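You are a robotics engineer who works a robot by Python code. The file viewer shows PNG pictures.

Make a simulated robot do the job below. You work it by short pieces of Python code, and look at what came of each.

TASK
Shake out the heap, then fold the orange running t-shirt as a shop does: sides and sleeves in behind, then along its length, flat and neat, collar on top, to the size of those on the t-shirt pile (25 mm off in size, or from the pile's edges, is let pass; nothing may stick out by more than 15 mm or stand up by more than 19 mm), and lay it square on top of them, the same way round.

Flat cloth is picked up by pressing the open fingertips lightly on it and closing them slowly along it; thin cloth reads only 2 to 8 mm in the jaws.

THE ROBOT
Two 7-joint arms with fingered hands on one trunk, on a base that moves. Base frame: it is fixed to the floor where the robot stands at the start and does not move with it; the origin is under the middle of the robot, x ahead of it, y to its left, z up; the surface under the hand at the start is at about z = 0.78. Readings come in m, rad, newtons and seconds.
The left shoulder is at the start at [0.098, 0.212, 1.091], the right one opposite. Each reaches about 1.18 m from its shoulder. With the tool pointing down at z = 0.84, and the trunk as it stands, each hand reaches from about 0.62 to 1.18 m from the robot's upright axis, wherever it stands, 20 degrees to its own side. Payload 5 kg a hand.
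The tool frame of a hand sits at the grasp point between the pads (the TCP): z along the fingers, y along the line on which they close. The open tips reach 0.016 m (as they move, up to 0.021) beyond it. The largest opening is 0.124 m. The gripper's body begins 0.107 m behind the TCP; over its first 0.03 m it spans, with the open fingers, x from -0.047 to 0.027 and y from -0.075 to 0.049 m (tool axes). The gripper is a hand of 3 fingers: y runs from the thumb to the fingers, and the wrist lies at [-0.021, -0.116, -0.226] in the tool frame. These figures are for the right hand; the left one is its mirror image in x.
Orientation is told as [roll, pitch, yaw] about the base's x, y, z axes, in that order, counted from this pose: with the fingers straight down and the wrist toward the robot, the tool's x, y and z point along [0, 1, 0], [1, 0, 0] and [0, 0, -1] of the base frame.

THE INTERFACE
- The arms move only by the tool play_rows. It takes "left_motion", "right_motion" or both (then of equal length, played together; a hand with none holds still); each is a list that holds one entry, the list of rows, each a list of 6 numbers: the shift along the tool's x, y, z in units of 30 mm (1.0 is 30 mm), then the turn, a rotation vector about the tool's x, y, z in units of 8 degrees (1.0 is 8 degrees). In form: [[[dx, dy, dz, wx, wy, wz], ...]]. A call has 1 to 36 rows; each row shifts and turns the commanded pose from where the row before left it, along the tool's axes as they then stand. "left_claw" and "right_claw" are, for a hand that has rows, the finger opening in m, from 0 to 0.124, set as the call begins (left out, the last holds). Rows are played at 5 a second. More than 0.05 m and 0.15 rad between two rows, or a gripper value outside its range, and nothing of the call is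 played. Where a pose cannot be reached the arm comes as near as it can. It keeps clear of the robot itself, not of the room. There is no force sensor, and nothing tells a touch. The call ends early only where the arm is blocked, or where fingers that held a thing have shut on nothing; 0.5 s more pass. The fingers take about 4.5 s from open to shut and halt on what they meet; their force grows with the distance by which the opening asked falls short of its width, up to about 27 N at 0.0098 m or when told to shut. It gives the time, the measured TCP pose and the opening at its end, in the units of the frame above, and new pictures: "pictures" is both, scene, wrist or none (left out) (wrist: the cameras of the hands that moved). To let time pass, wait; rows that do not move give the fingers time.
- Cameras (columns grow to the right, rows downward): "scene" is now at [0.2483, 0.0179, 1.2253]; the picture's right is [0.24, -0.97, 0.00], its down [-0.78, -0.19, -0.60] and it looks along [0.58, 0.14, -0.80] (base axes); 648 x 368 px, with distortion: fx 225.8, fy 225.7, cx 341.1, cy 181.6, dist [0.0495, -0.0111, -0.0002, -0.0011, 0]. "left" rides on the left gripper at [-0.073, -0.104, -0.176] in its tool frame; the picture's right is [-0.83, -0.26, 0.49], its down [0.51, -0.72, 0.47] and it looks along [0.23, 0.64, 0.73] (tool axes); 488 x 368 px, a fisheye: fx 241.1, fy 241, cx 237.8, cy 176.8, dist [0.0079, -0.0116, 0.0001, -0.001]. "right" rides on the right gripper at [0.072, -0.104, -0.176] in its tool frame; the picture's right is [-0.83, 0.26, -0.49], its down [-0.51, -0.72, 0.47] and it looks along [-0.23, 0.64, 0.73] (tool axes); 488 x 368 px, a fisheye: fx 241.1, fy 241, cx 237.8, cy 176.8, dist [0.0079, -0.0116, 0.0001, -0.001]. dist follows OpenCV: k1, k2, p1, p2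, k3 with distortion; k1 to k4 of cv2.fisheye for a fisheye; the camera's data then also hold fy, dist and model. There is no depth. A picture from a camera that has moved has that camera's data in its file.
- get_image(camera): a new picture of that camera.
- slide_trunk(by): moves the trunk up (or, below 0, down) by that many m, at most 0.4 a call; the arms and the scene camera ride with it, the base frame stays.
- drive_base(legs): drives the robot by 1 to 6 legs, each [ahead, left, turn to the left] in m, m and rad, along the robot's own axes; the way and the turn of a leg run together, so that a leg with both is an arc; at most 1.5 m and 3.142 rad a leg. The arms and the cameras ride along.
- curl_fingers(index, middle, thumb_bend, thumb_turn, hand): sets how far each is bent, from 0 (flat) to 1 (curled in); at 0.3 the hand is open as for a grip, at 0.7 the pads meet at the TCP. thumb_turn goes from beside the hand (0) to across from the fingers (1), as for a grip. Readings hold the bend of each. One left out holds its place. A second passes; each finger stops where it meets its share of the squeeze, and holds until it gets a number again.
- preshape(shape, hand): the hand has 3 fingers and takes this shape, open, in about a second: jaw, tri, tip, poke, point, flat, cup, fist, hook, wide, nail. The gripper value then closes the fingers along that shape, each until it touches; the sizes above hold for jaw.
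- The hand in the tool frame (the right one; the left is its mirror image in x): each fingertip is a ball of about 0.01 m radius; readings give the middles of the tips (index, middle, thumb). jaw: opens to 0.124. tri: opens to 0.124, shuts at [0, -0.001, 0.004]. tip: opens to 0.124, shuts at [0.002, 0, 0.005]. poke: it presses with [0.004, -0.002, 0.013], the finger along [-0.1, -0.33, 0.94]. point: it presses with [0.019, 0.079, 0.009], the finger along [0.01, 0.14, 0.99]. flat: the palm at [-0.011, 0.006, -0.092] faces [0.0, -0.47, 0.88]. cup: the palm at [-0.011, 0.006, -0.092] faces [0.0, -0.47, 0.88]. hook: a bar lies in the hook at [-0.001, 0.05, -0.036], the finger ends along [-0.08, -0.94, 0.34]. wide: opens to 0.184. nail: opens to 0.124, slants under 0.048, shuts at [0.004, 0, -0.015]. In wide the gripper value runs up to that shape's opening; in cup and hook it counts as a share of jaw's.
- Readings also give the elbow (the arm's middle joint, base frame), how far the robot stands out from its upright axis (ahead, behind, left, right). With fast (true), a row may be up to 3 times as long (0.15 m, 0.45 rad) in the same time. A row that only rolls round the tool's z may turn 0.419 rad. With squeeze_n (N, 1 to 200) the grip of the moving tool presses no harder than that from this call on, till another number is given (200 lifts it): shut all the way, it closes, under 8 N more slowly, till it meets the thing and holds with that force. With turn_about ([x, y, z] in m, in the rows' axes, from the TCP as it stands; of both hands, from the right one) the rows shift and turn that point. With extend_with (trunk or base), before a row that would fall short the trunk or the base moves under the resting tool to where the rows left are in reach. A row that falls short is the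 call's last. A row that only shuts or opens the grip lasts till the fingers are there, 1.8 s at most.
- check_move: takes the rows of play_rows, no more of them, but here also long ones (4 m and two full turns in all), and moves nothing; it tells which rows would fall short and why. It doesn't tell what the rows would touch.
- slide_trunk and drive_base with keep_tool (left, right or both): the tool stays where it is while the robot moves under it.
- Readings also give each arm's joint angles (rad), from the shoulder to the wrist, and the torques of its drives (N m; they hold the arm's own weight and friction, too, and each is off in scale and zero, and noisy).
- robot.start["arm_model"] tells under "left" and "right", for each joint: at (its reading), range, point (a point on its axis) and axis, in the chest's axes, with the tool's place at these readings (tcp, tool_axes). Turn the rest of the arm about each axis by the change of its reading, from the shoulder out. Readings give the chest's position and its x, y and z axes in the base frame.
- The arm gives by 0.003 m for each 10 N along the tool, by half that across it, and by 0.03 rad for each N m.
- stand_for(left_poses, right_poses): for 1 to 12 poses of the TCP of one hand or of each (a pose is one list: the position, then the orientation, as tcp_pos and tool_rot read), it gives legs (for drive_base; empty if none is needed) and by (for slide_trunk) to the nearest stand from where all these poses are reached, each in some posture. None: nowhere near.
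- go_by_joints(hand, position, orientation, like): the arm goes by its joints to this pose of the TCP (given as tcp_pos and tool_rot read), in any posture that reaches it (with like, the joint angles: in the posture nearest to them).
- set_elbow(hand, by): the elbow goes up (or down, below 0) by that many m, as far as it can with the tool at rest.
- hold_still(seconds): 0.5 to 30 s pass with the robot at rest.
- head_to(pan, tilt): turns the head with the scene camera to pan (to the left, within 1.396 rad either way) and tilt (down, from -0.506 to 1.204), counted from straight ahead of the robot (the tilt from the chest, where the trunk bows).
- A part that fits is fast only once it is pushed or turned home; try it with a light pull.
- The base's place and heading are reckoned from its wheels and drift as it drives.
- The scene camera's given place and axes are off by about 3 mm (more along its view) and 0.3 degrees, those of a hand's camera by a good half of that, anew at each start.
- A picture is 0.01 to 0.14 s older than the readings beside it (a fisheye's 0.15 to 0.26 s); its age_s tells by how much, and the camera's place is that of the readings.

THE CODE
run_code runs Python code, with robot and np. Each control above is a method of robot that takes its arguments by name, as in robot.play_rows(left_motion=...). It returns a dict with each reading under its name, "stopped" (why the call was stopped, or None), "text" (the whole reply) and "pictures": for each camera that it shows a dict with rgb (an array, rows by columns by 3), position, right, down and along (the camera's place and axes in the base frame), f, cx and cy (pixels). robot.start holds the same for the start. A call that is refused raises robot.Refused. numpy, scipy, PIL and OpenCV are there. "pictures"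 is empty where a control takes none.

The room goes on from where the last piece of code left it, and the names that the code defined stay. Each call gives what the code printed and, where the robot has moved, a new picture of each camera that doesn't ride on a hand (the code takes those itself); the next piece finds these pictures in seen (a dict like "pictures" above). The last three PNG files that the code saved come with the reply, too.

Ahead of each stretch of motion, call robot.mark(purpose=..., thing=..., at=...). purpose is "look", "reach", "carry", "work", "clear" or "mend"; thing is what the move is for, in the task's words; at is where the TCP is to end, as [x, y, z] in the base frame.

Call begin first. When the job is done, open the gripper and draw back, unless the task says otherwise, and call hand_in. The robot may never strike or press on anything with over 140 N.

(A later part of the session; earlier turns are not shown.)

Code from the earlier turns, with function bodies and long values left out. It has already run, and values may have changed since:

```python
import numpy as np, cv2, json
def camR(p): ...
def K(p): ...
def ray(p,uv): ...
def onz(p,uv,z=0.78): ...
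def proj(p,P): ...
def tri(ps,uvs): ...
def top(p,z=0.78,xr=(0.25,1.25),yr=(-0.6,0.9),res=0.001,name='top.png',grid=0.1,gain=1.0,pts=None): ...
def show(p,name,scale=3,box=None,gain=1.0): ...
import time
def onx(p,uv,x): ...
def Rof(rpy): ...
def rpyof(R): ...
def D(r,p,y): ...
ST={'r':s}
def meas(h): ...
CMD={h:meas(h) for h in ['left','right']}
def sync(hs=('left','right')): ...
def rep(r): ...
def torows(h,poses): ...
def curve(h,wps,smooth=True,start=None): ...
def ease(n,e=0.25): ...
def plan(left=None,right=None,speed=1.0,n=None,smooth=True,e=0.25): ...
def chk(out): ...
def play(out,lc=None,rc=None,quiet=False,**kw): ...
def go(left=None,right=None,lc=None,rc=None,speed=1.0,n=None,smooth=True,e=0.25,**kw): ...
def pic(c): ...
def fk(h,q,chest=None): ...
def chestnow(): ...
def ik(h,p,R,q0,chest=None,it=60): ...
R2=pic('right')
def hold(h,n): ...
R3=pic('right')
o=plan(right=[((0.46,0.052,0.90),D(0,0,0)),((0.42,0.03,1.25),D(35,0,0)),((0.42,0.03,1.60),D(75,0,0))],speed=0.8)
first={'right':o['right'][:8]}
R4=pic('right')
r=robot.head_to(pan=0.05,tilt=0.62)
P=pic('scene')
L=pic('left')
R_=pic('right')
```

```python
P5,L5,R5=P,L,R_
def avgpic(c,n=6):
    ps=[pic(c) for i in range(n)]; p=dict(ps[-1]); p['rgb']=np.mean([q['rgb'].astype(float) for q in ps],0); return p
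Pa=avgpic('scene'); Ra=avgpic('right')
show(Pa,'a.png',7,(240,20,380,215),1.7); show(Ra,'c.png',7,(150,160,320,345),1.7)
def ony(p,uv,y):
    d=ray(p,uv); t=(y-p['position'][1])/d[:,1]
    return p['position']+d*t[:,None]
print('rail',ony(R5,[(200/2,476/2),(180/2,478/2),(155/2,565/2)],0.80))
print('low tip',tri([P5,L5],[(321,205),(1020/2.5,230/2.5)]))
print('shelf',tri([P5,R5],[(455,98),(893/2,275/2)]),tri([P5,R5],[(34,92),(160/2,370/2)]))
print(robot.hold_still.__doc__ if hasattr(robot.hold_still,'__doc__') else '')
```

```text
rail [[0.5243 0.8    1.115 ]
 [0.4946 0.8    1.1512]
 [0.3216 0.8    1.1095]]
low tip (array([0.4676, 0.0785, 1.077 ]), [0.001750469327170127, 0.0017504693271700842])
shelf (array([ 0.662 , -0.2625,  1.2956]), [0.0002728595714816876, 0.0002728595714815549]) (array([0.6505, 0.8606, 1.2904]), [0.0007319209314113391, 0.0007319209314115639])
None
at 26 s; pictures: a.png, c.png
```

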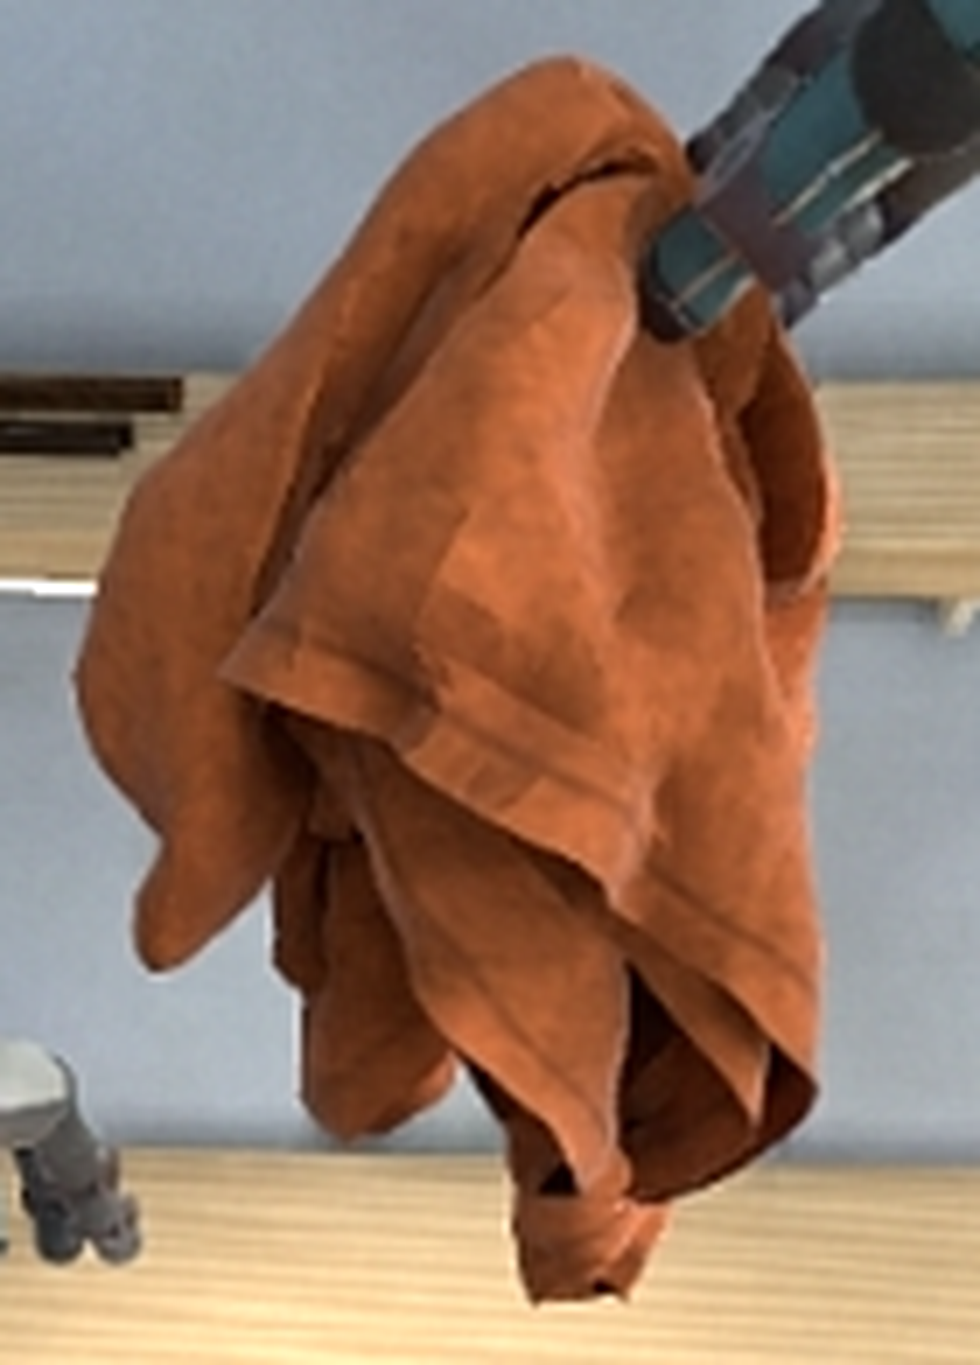

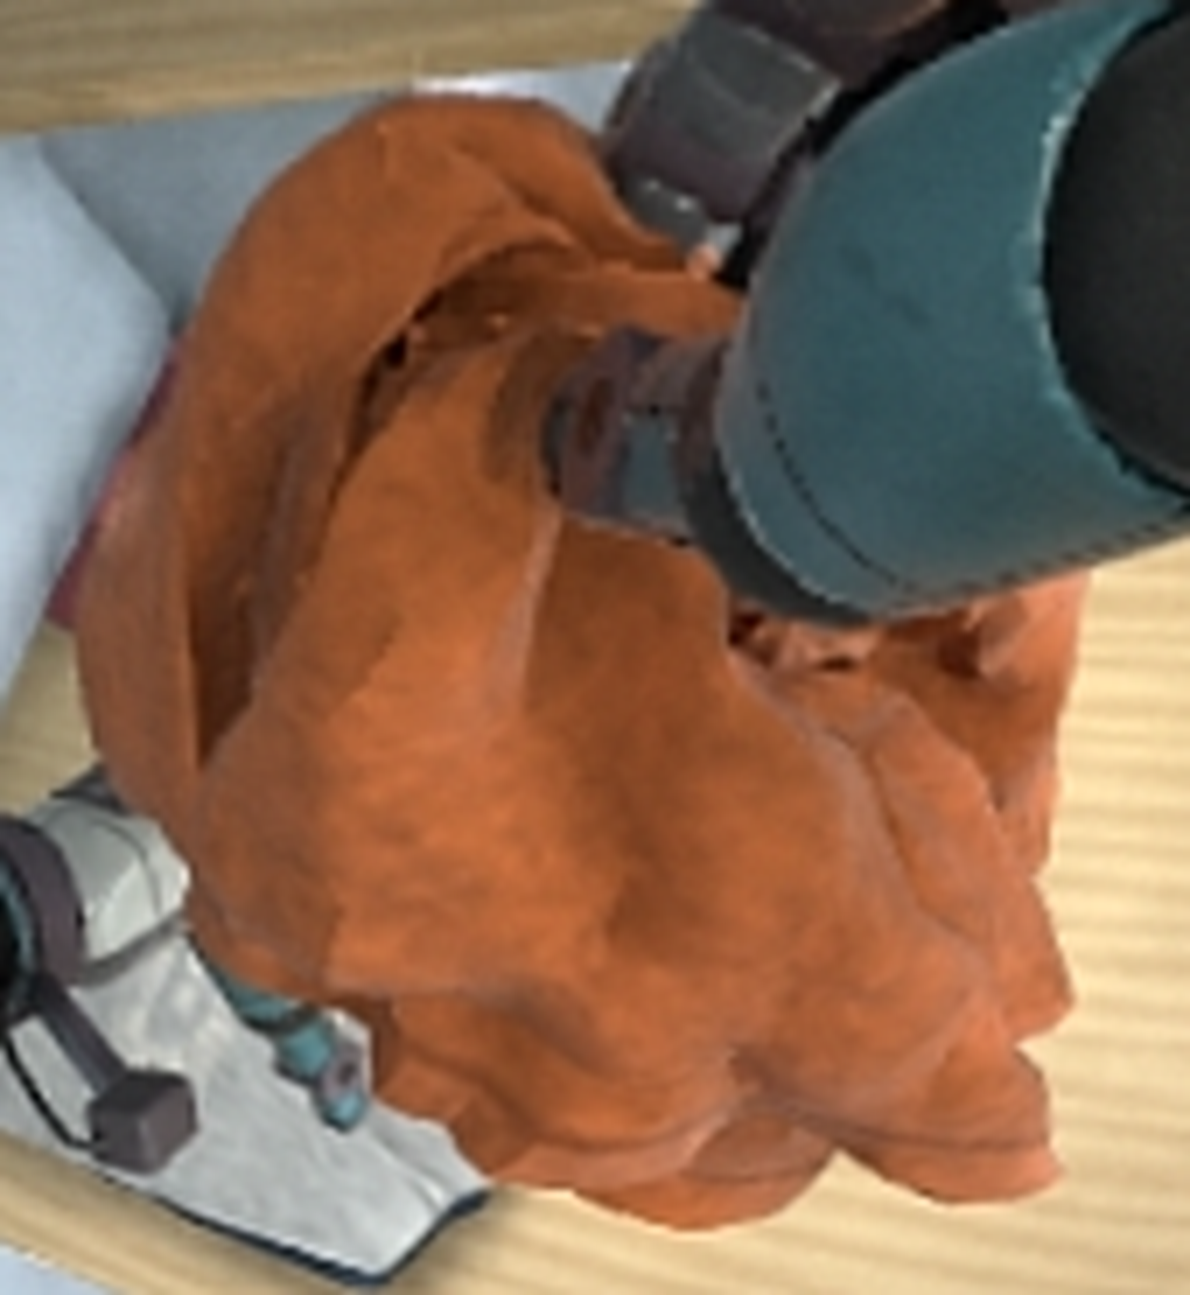

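```python
def elbows(h,poses):
    q=np.array(ST['r'][h+'_joint angles']); E=[]
    for p,R in poses:
        q,e=ik(h,np.array(p),R,q); E.append(np.r_[fk(h,q)[2][3],e])
    E=np.array(E); print(h,'elbow end',E[-1,:3].round(2),'max|y|',np.abs(E[:,1]).max().round(2),'min z',E[:,2].min().round(2),'err',E[:,3].max().round(4),'q',q.round(2))
sync(['left'])
o=plan(left=[((0.46,0.19,1.10),D(-70,0,0))]); chk(o); elbows('left',o['left'])
robot.mark(purpose='reach',thing='orange running t-shirt',at=[0.46,0.19,1.10])
r=play(o,lc=0.10)
P6=pic('scene');L6=pic('left'); show(L6,'b.png',3,None,1.5)
```

```text
CHECK 12 rows: every row is in reach
left fingertips at the last pose, as now bent (base frame): [[0.531, 0.183, 1.107], [0.532, 0.191, 1.083], [0.388, 0.188, 1.099]]
left elbow end [-0.01  0.67  1.21] max|y| 0.68 min z 1.21 err 0.0002 q [ 1.13  1.36 -0.97  2.12  2.08 -0.24  0.57]
t 29.0 stopped: None
  left [0.4602 0.1905 1.0999] [-69.8   0.   -0.2] w 0.1014 elb [-0.01  0.67  1.21] q [ 1.14  1.36 -0.98  2.12  2.08 -0.25  0.56] cmd-err [ 0.2  0.5 -0.1]
  right [0.4192 0.0293 1.4171] [53.9  0.1  0.2] w 0.0198 elb [ 0.21 -0.56  1.36] q [ 2.12  0.88 -1.14  2.2   1.39 -1.04  1.81] cmd-err [-0.8 -0.7  1.4]
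  base [-0.1676, -0.0021, -0.003] out [0.72, 0.26, 0.76, 0.65] trunk [-0.48, 0.083] chest [-0.1278, -0.0006, 1.2979]
at 29 s; pictures: scene, b.png
```

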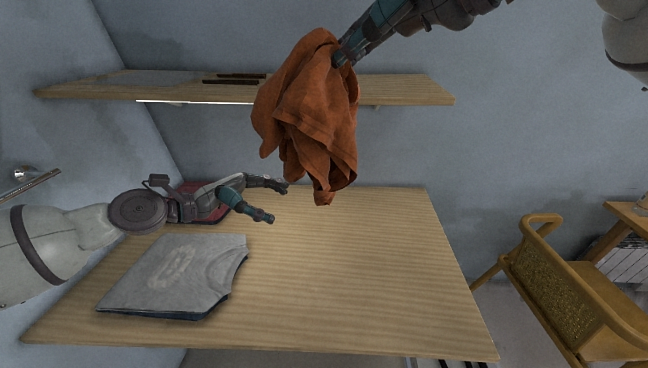

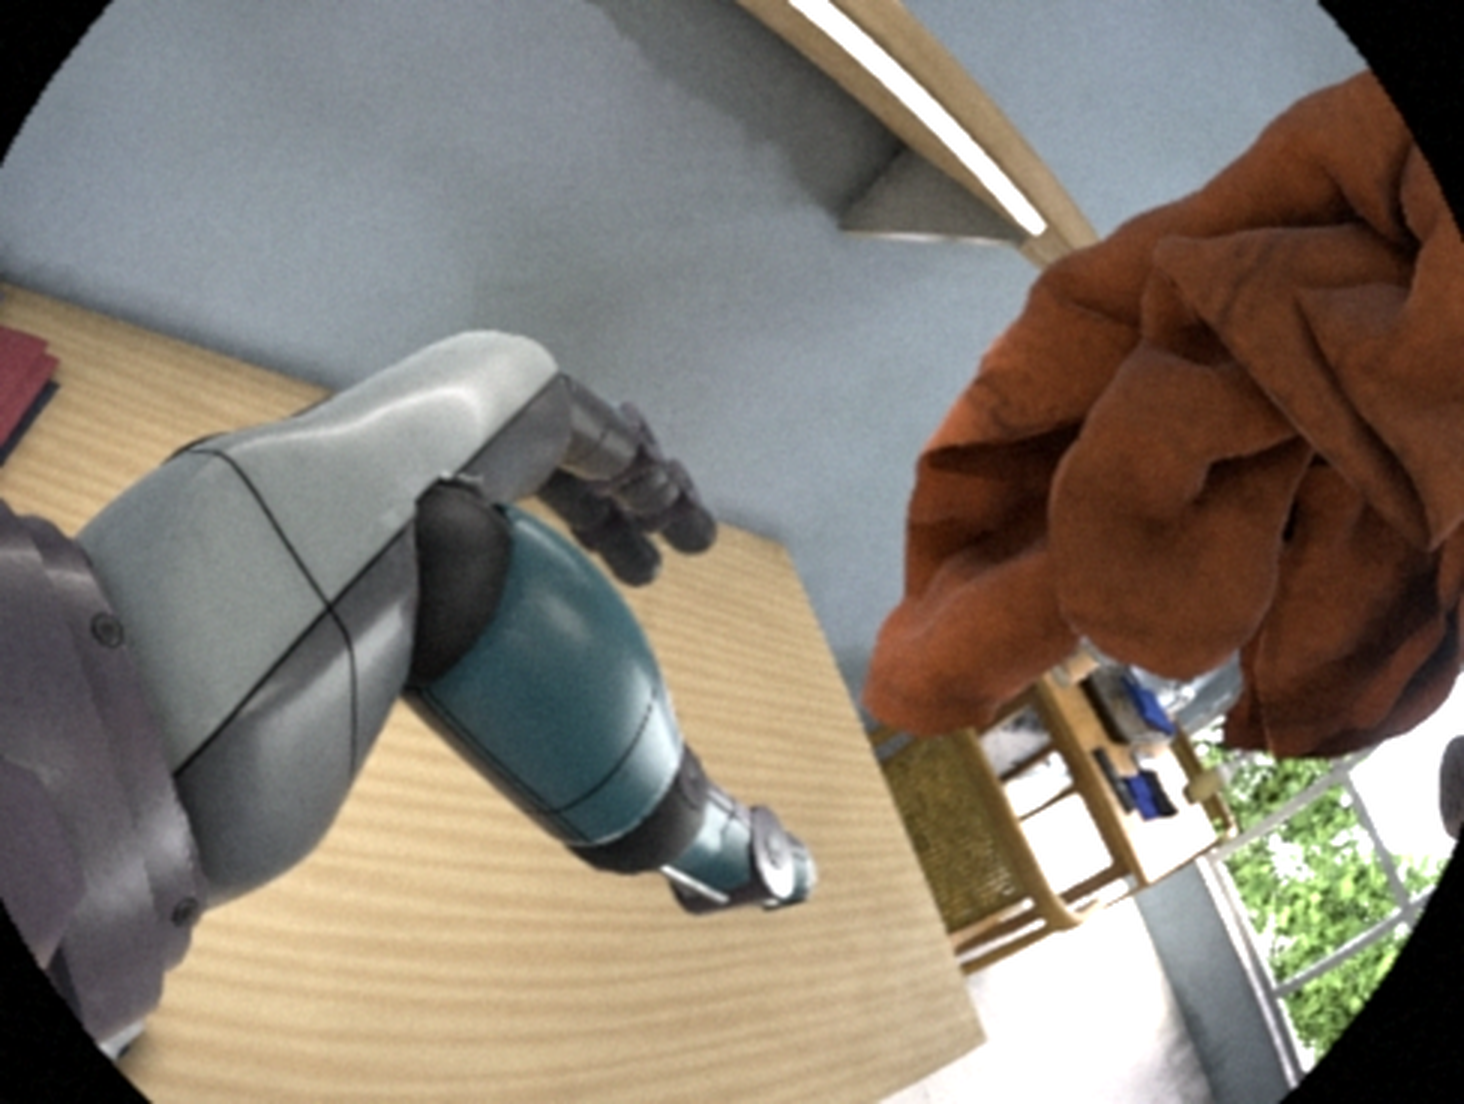

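```python
X,e=tri([P6,L6,L5],[(321,205),(872/3,705/3),(1020/2.5,230/2.5)]); print(X,e)
X2,e=tri([P6,L6],[(323,195),(930/3,660/3)]); print(X2,e)
g=np.array([X2[0],X2[1]-0.008,X[2]+0.022]); print(g)
robot.mark(purpose='reach',thing='orange running t-shirt',at=list(map(float,g)))
go(left=[(g,D(-70,0,0))],lc=0.08,speed=0.6,quiet=True)
r=play(hold(['left'],1),lc=0.0)
print(r['left_fingertips'])
L7=pic('left'); show(L7,'b.png',2,None,1.5)
```

```text
[0.4707 0.0783 1.0781] [0.0012629630090060298, 0.006100251475722076, 0.004854911359050537]
[0.4764 0.0721 1.1101] [0.0037338603834519033, 0.0037338603834518877]
[0.4764 0.0641 1.1001]
t 34.3 stopped: None
  left [0.4757 0.0644 1.1003] [-69.8   0.1  -0.4] w 0.0 elb [0.08 0.63 1.15] q [ 1.27  1.12 -1.08  2.17  1.05 -0.32  1.57] cmd-err [-0.7  0.3  0.2]
  right [0.4191 0.0292 1.417 ] [53.9  0.1  0.2] w 0.0198 elb [ 0.21 -0.56  1.36] q [ 2.12  0.88 -1.14  2.2   1.39 -1.04  1.81] cmd-err [-0.9 -0.8  1.3]
  base [-0.1677, -0.0021, -0.003] out [0.7, 0.26, 0.72, 0.65] trunk [-0.48, 0.083] chest [-0.1284, -0.0006, 1.2984]
[[-0.0074, 0.0041, 0.0047], [0.0144, 0.0023, 0.0044], [0.0006, -0.0137, 0.0054]]
at 34 s; pictures: scene, b.png
```

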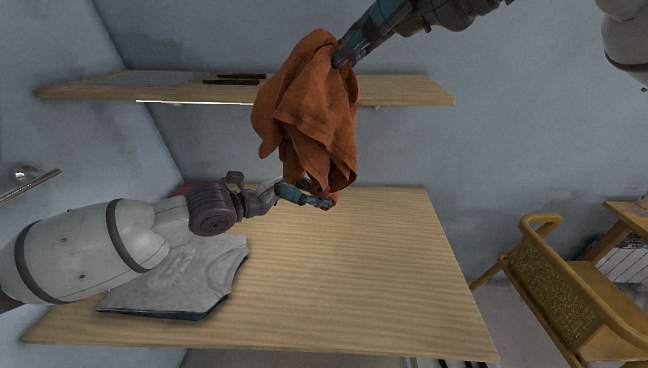

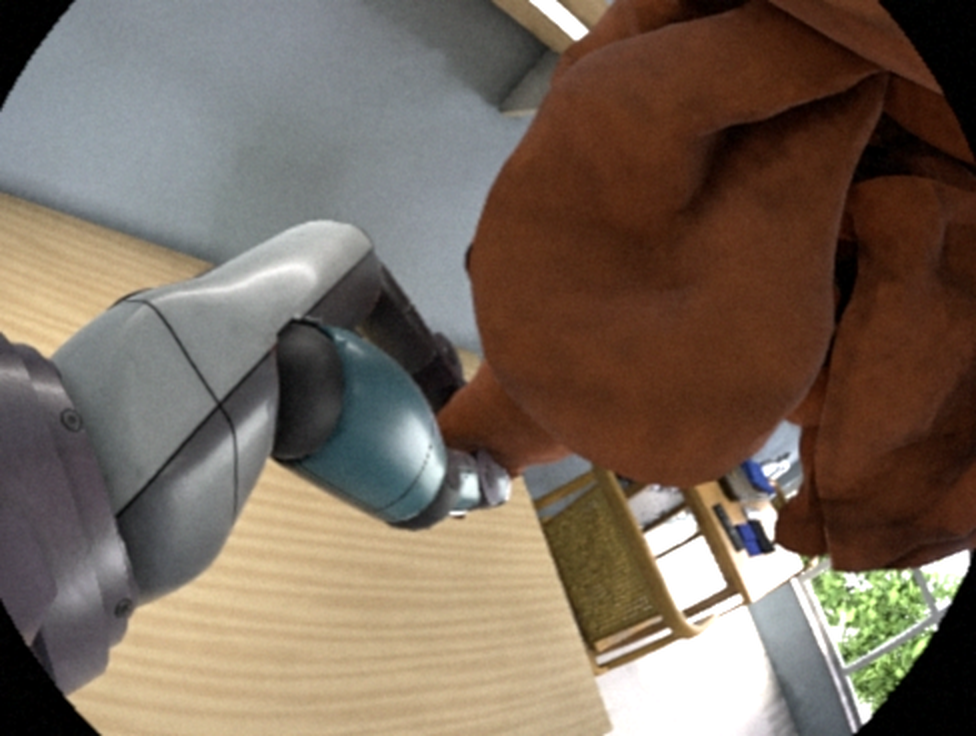

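```python
robot.mark(purpose='work',thing='orange running t-shirt',at=[0.43,0.17,1.42])
o=plan(left=[((0.45,0.17,1.20),D(-70,0,0)),((0.43,0.15,1.42),D(-70,0,0))],right=[((0.42,-0.08,1.36),D(45,0,0)),((0.42,-0.08,1.25),D(35,0,0))],speed=0.8); chk(o); elbows('left',o['left'])
r=play(o)
L7=pic('left'); show(L7,'b.png',2,None,1.5); P=pic('scene'); show(P,'a.png',4,(180,0,460,300),1.6)
```

```text
CHECK 14 rows: every row is in reach
left fingertips at the last pose, as now bent (base frame): [[0.433, 0.143, 1.426], [0.431, 0.152, 1.405], [0.416, 0.146, 1.418]]
right fingertips at the last pose, as now bent (base frame): [[0.454, -0.071, 1.252], [0.454, -0.091, 1.239], [0.426, -0.079, 1.251]]
left elbow end [0.05 0.67 1.29] max|y| 0.68 min z 1.16 err 0.0003 q [ 1.78  1.3  -0.91  2.18  1.79 -0.7   1.39]
t 37.6 stopped: None
  left [0.4299 0.1499 1.4204] [-70.1  -0.1  -0.3] w 0.0 elb [0.04 0.67 1.29] q [ 1.81  1.31 -0.93  2.18  1.81 -0.7   1.38] cmd-err [-0.1 -0.1  0.4]
  right [ 0.4202 -0.0806  1.2521] [35.3 -0.2  0.3] w 0.0197 elb [ 0.14 -0.62  1.31] q [ 1.99  1.1  -1.25  2.32  1.32 -1.1   1.52] cmd-err [ 0.2 -0.6  2.1]
  base [-0.1676, -0.0021, -0.003] out [0.67, 0.26, 0.75, 0.7] trunk [-0.48, 0.083] chest [-0.1279, -0.0009, 1.2977]
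at 38 s; pictures: scene, b.png, a.png
```

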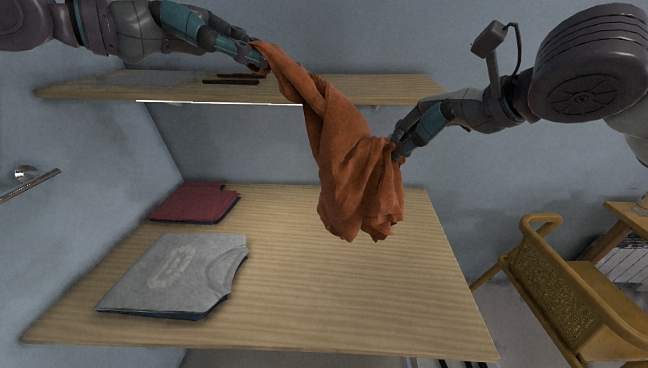

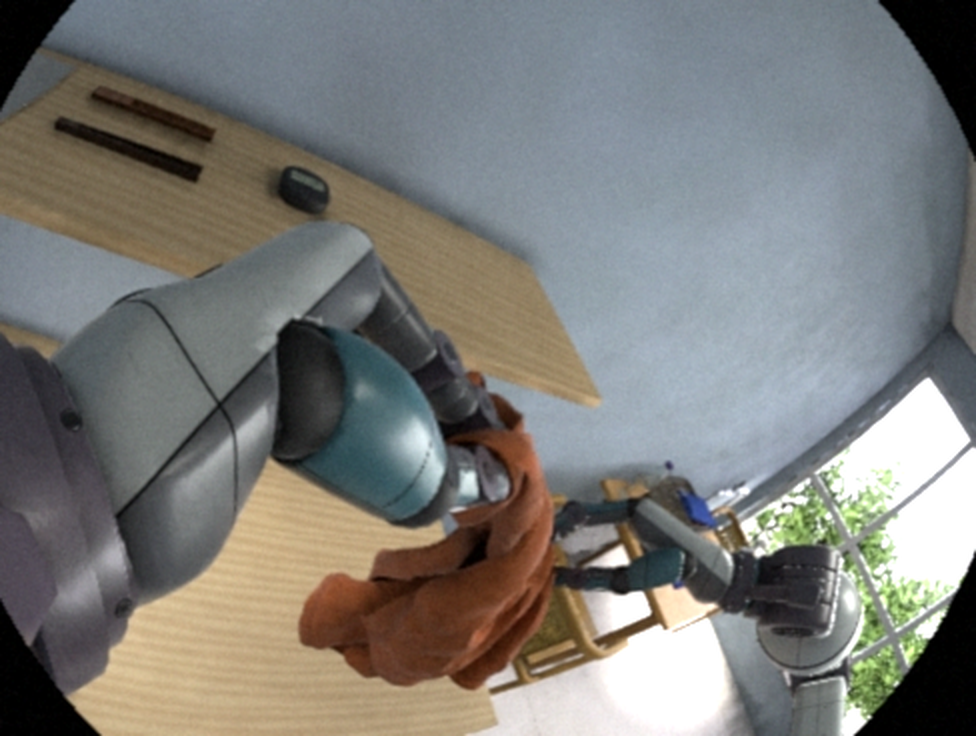

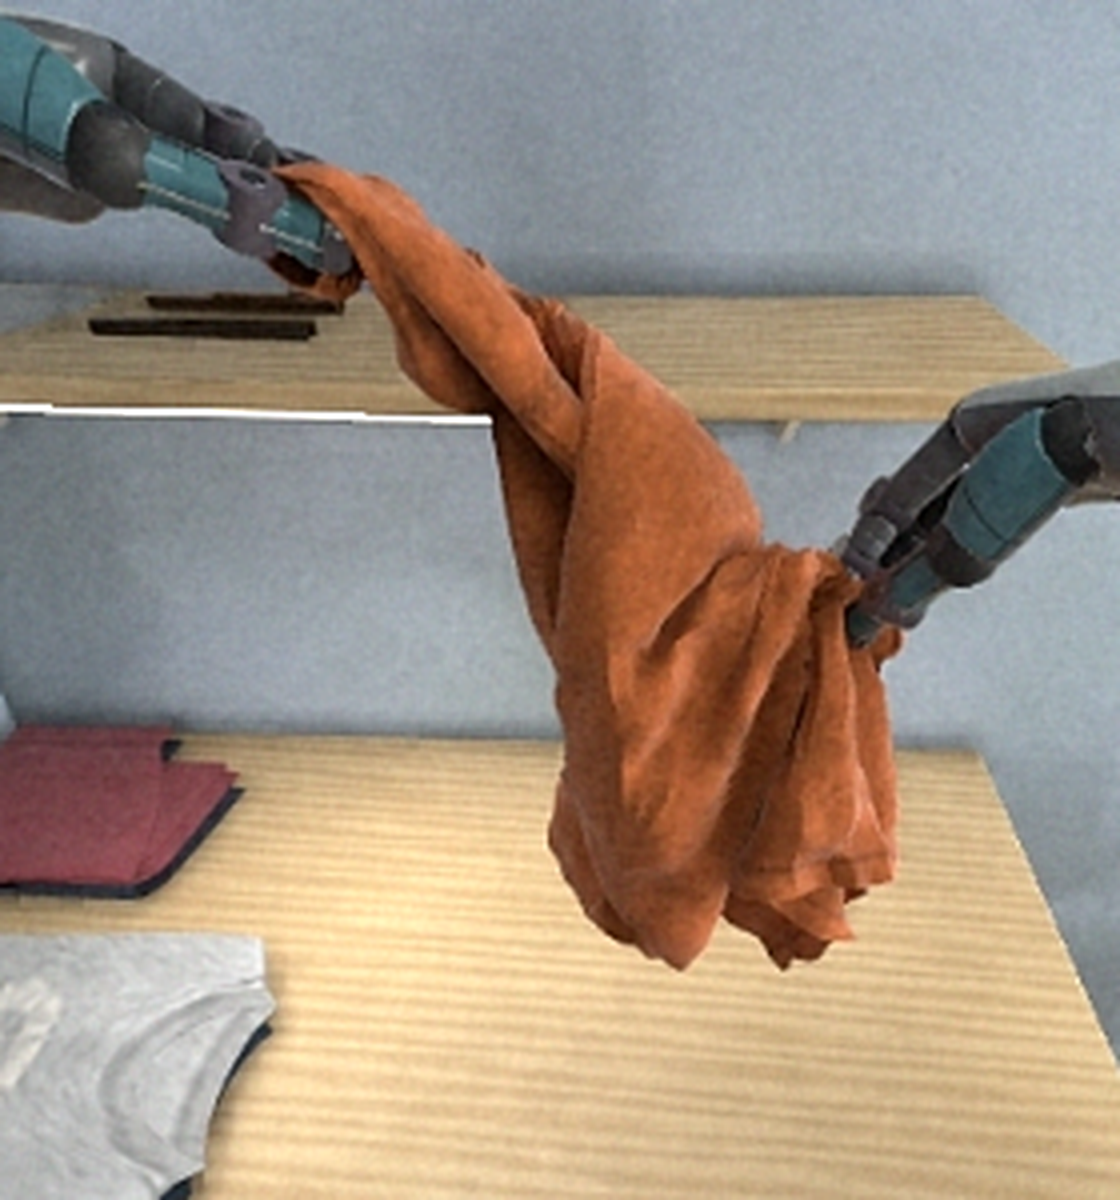

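```python
robot.mark(purpose='clear',thing='orange running t-shirt',at=[0.38,-0.20,1.28])
r=play(hold(['right'],1),rc=0.07,quiet=True)
robot.mark(purpose='work',thing='orange running t-shirt',at=[0.42,0.08,1.66])
o=plan(left=[((0.42,0.08,1.66),D(-70,0,0))],right=[((0.38,-0.20,1.28),D(65,0,0))],speed=0.8); chk(o); elbows('left',o['left'])
r=play(o,rc=0.10)
P=pic('scene'); show(P,'a.png',4,(180,0,460,368),1.6)
```

```text
CHECK 9 rows: every row is in reach
left fingertips at the last pose, as now bent (base frame): [[0.423, 0.073, 1.666], [0.421, 0.081, 1.645], [0.406, 0.075, 1.658]]
right fingertips at the last pose, as now bent (base frame): [[0.425, -0.192, 1.287], [0.425, -0.202, 1.266], [0.334, -0.198, 1.28]]
left elbow end [0.18 0.58 1.4 ] max|y| 0.66 min z 1.29 err 0.0 q [ 2.24  0.93 -0.89  1.88  1.77 -1.09  1.64]
t 41.3 stopped: None
  left [0.4192 0.0794 1.6607] [-70.1  -0.1  -0.1] w 0.0 elb [0.18 0.58 1.4 ] q [ 2.26  0.94 -0.9   1.88  1.78 -1.08  1.64] cmd-err [-0.8 -0.6  0.7]
  right [ 0.3806 -0.2008  1.2817] [65.1 -0.2  0.1] w 0.0989 elb [-0.08 -0.69  1.29] q [ 1.78  1.57 -1.2   2.33  1.93 -0.49  1.05] cmd-err [ 0.6 -0.8  1.7]
  base [-0.1676, -0.0021, -0.003] out [0.65, 0.26, 0.68, 0.77] trunk [-0.48, 0.083] chest [-0.1272, -0.0007, 1.2957]
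at 41 s; pictures: scene, a.png
```

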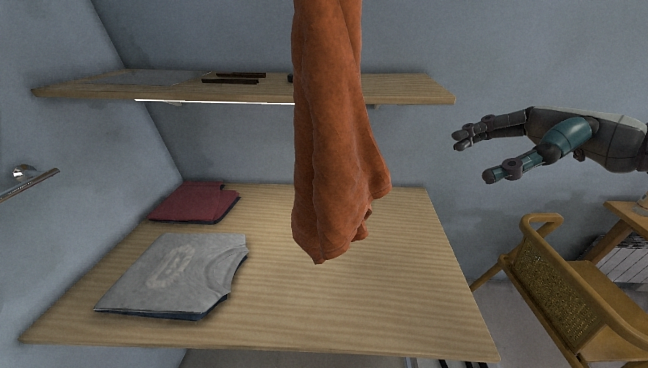

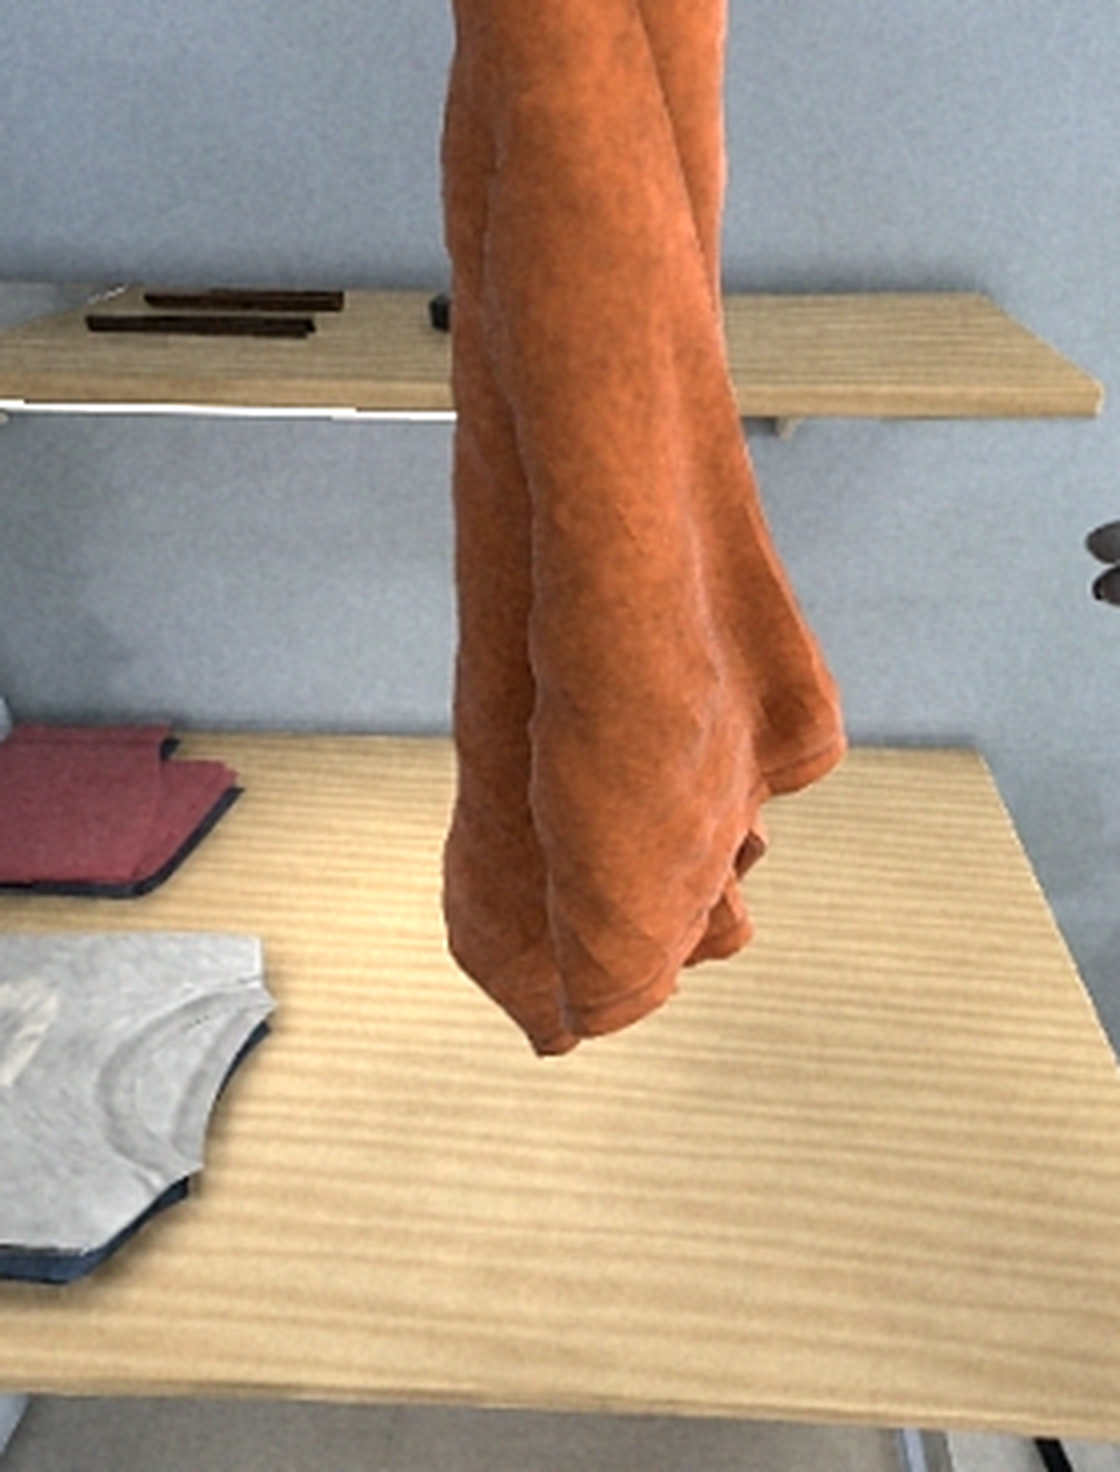

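```python
P8=P
robot.mark(purpose='look',thing='orange running t-shirt',at=list(map(float,CMD['left'][0])))
r=robot.head_to(pan=0.05,tilt=0.15); ST['r']=r
P9=avgpic('scene',3);L9=avgpic('left',3);R9=avgpic('right',3)
show(P9,'a.png',5,(230,0,430,300),1.6); show(L9,'b.png',3,None,1.5); show(R9,'c.png',3,None,1.5)
```

```text
at 43 s; pictures: scene, a.png, b.png, c.png
```

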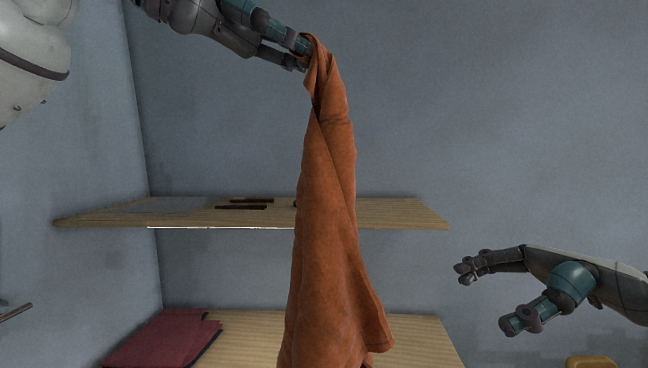

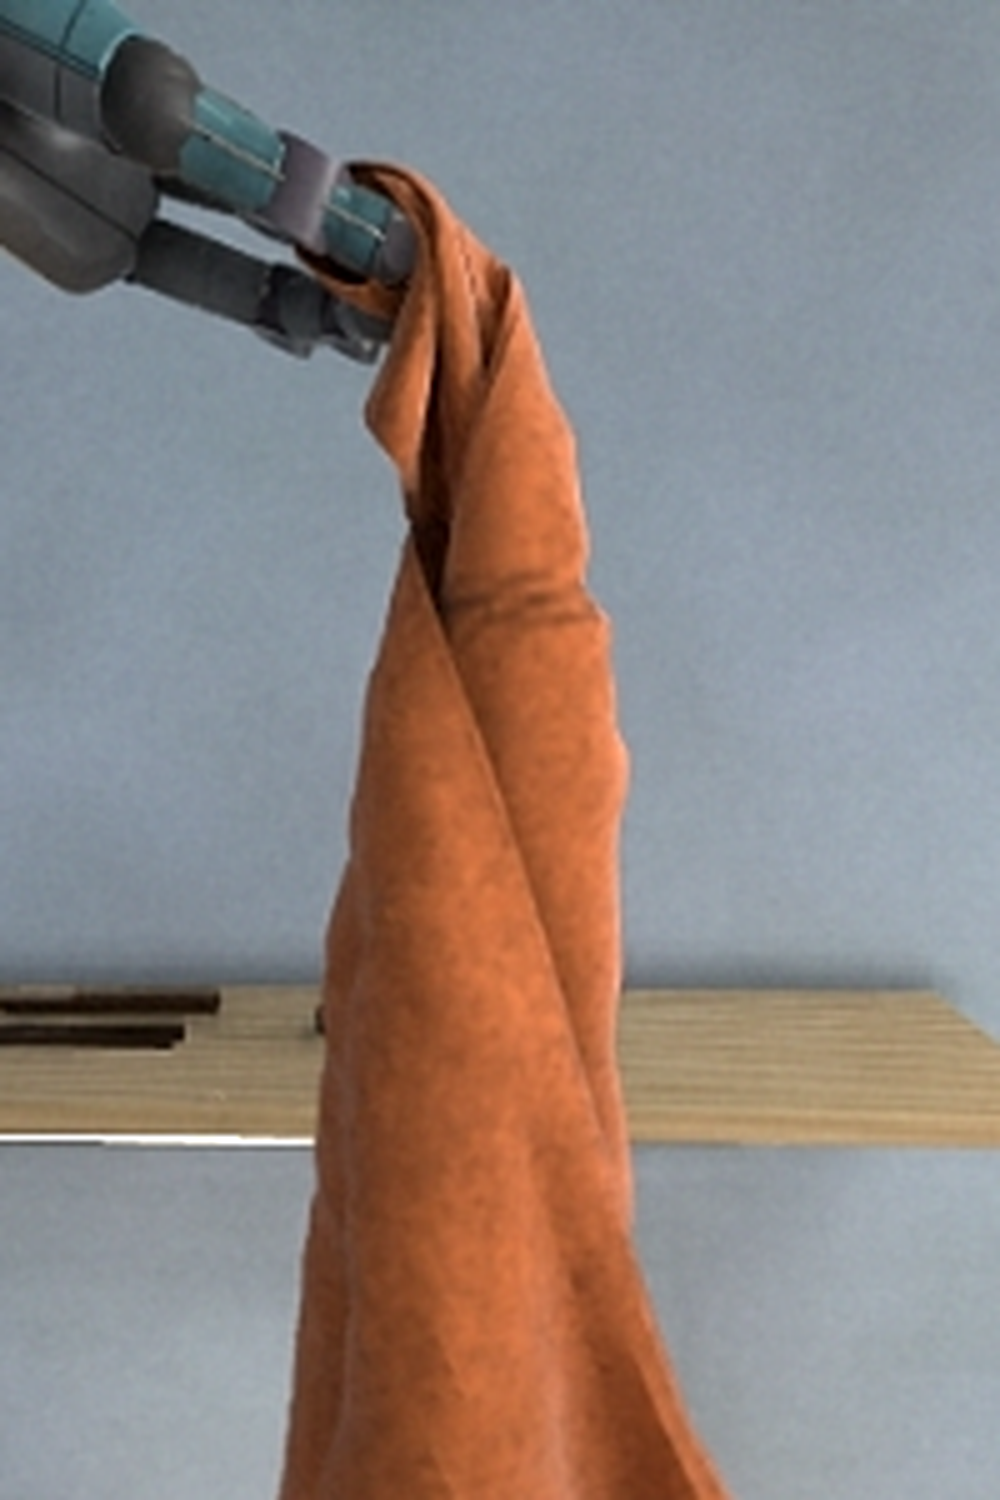

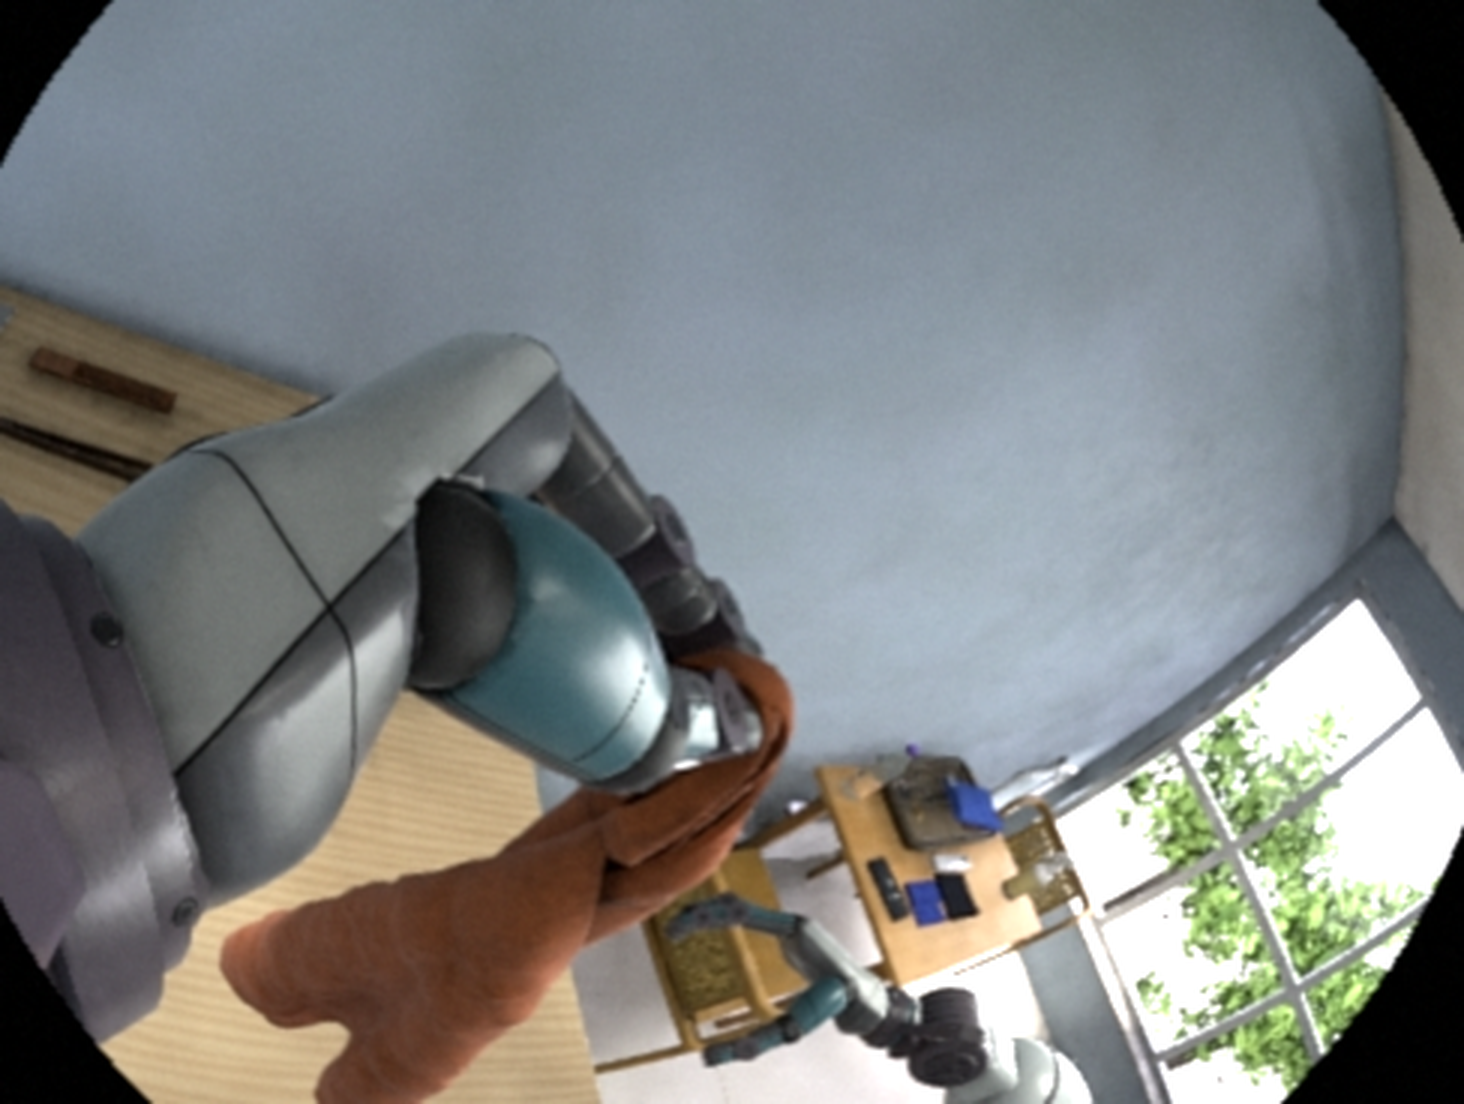

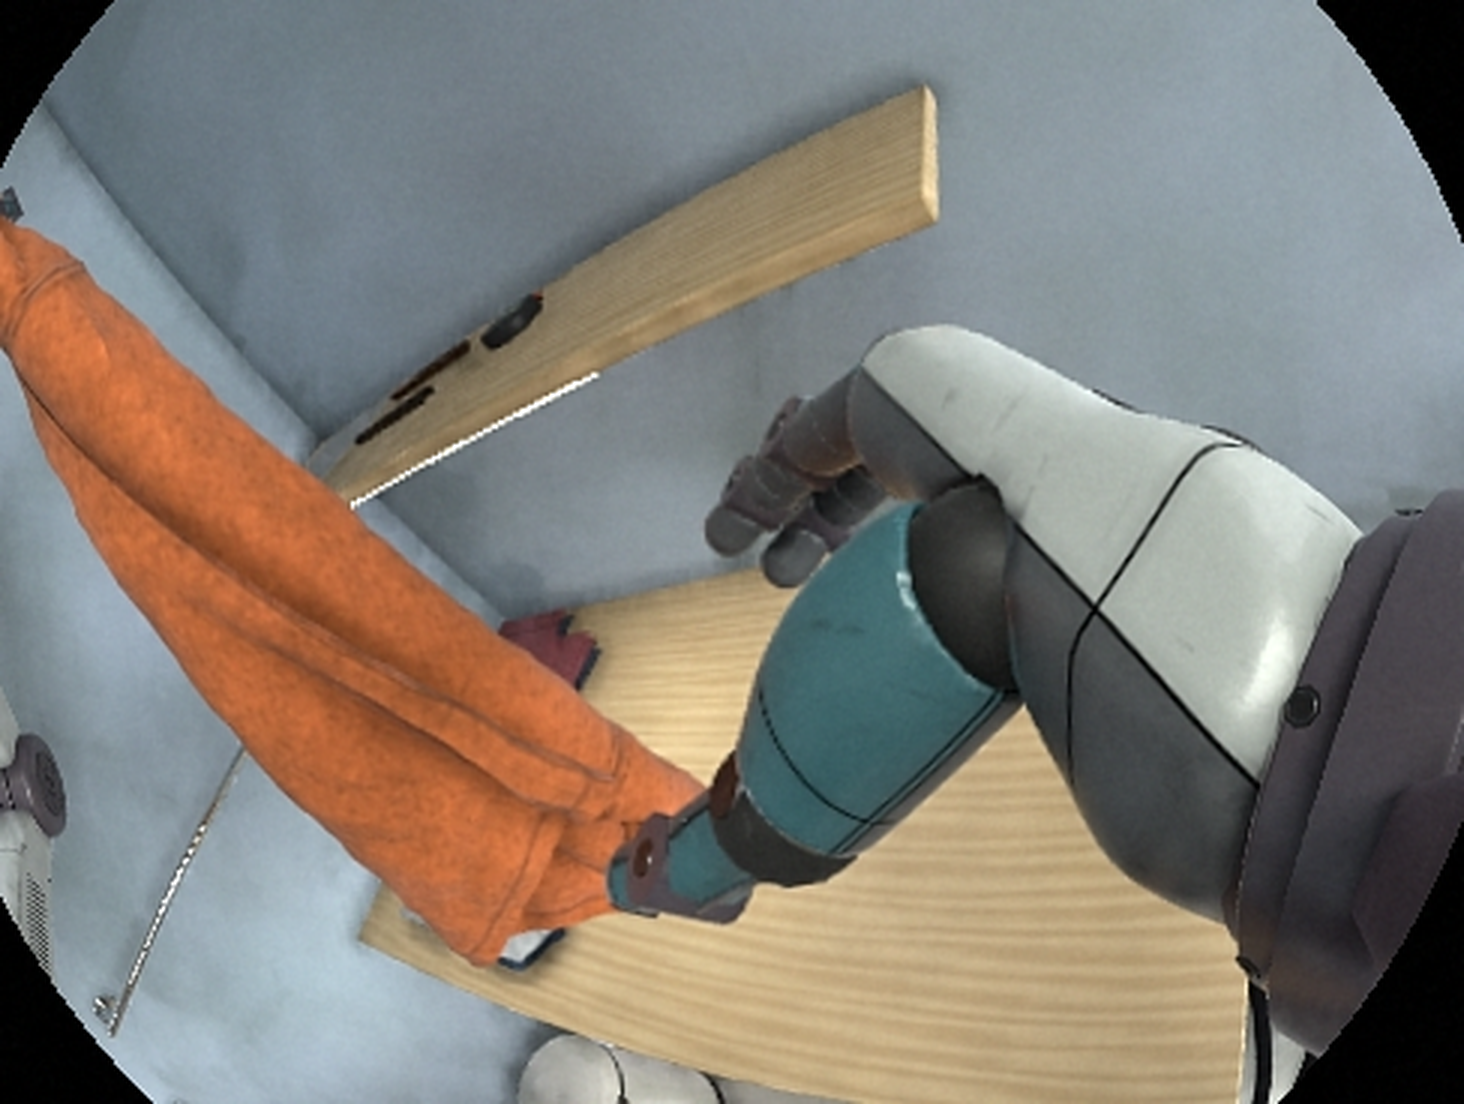

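```python
print('low',onx(P8,[(319,263)],0.42), 'hemA',tri([P8,R9],[(390,190),(480/3,962/3)]))
print('rail',tri([P8,R9],[(58,172),(113/3,1030/3)]),ony(R9,[(113/3,1030/3),(240/3,755/3)],0.79))
o=plan(left=[((0.40,0.08,1.60),D(-10,0,-110))],speed=0.9); c=chk(o); elbows('left',o['left'])
```

```text
low [[0.42   0.0861 0.9022]] hemA (array([ 0.296 , -0.0658,  1.2411]), [0.020513355635640742, 0.020513355635640818])
rail (array([0.1341, 0.1615, 1.341 ]), [0.04841427376412511, 0.04841427376412519]) [[-0.0778  0.79    1.1258]
 [ 0.413   0.79    1.1302]]
CHECK 23 rows: every row is in reach
left fingertips at the last pose, as now bent (base frame): [[0.39, 0.079, 1.597], [0.412, 0.073, 1.594], [0.403, 0.092, 1.595]]
left elbow end [0.29 0.39 1.49] max|y| 0.58 min z 1.37 err 0.0003 q [ 2.4   0.44 -1.03  1.18  2.43 -2.01 -0.51]
at 46 s; pictures: scene
```

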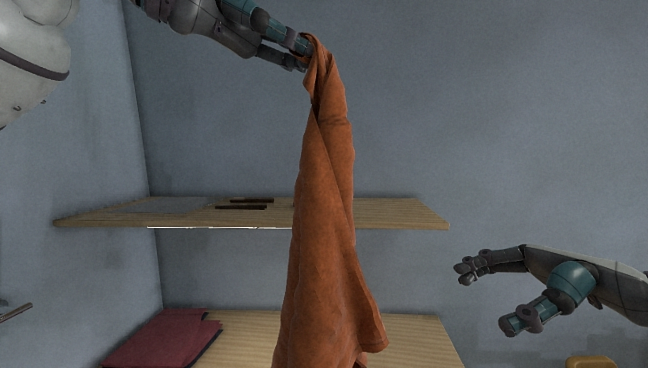

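```python
robot.mark(purpose='work',thing='orange running t-shirt',at=[0.40,0.08,1.60])
r=play(o)
time.sleep(1.5)
P10=avgpic('scene',3);L10=avgpic('left',3);R10=avgpic('right',3)
show(P10,'a.png',4,(220,20,440,368),1.6); show(L10,'b.png',2,None,1.5); show(R10,'c.png',5,(0,40,260,368),1.3)
```

```text
t 50.8 stopped: None
  left [0.3994 0.0803 1.6003] [ -10.2    0.  -110. ] w 0.0 elb [0.29 0.39 1.49] q [ 2.39  0.44 -1.01  1.18  2.43 -2.01 -0.5 ] cmd-err [-0.6  0.3  0.3]
  right [ 0.3795 -0.2003  1.2814] [65.  -0.1  0.2] w 0.0989 elb [-0.08 -0.69  1.3 ] q [ 1.77  1.57 -1.21  2.33  1.93 -0.48  1.05] cmd-err [-0.5 -0.3  1.4]
  base [-0.1677, -0.0021, -0.003] out [0.73, 0.26, 0.48, 0.77] trunk [-0.48, 0.083] chest [-0.1281, -0.0006, 1.298]
at 52 s; pictures: scene, a.png, b.png, c.png
```

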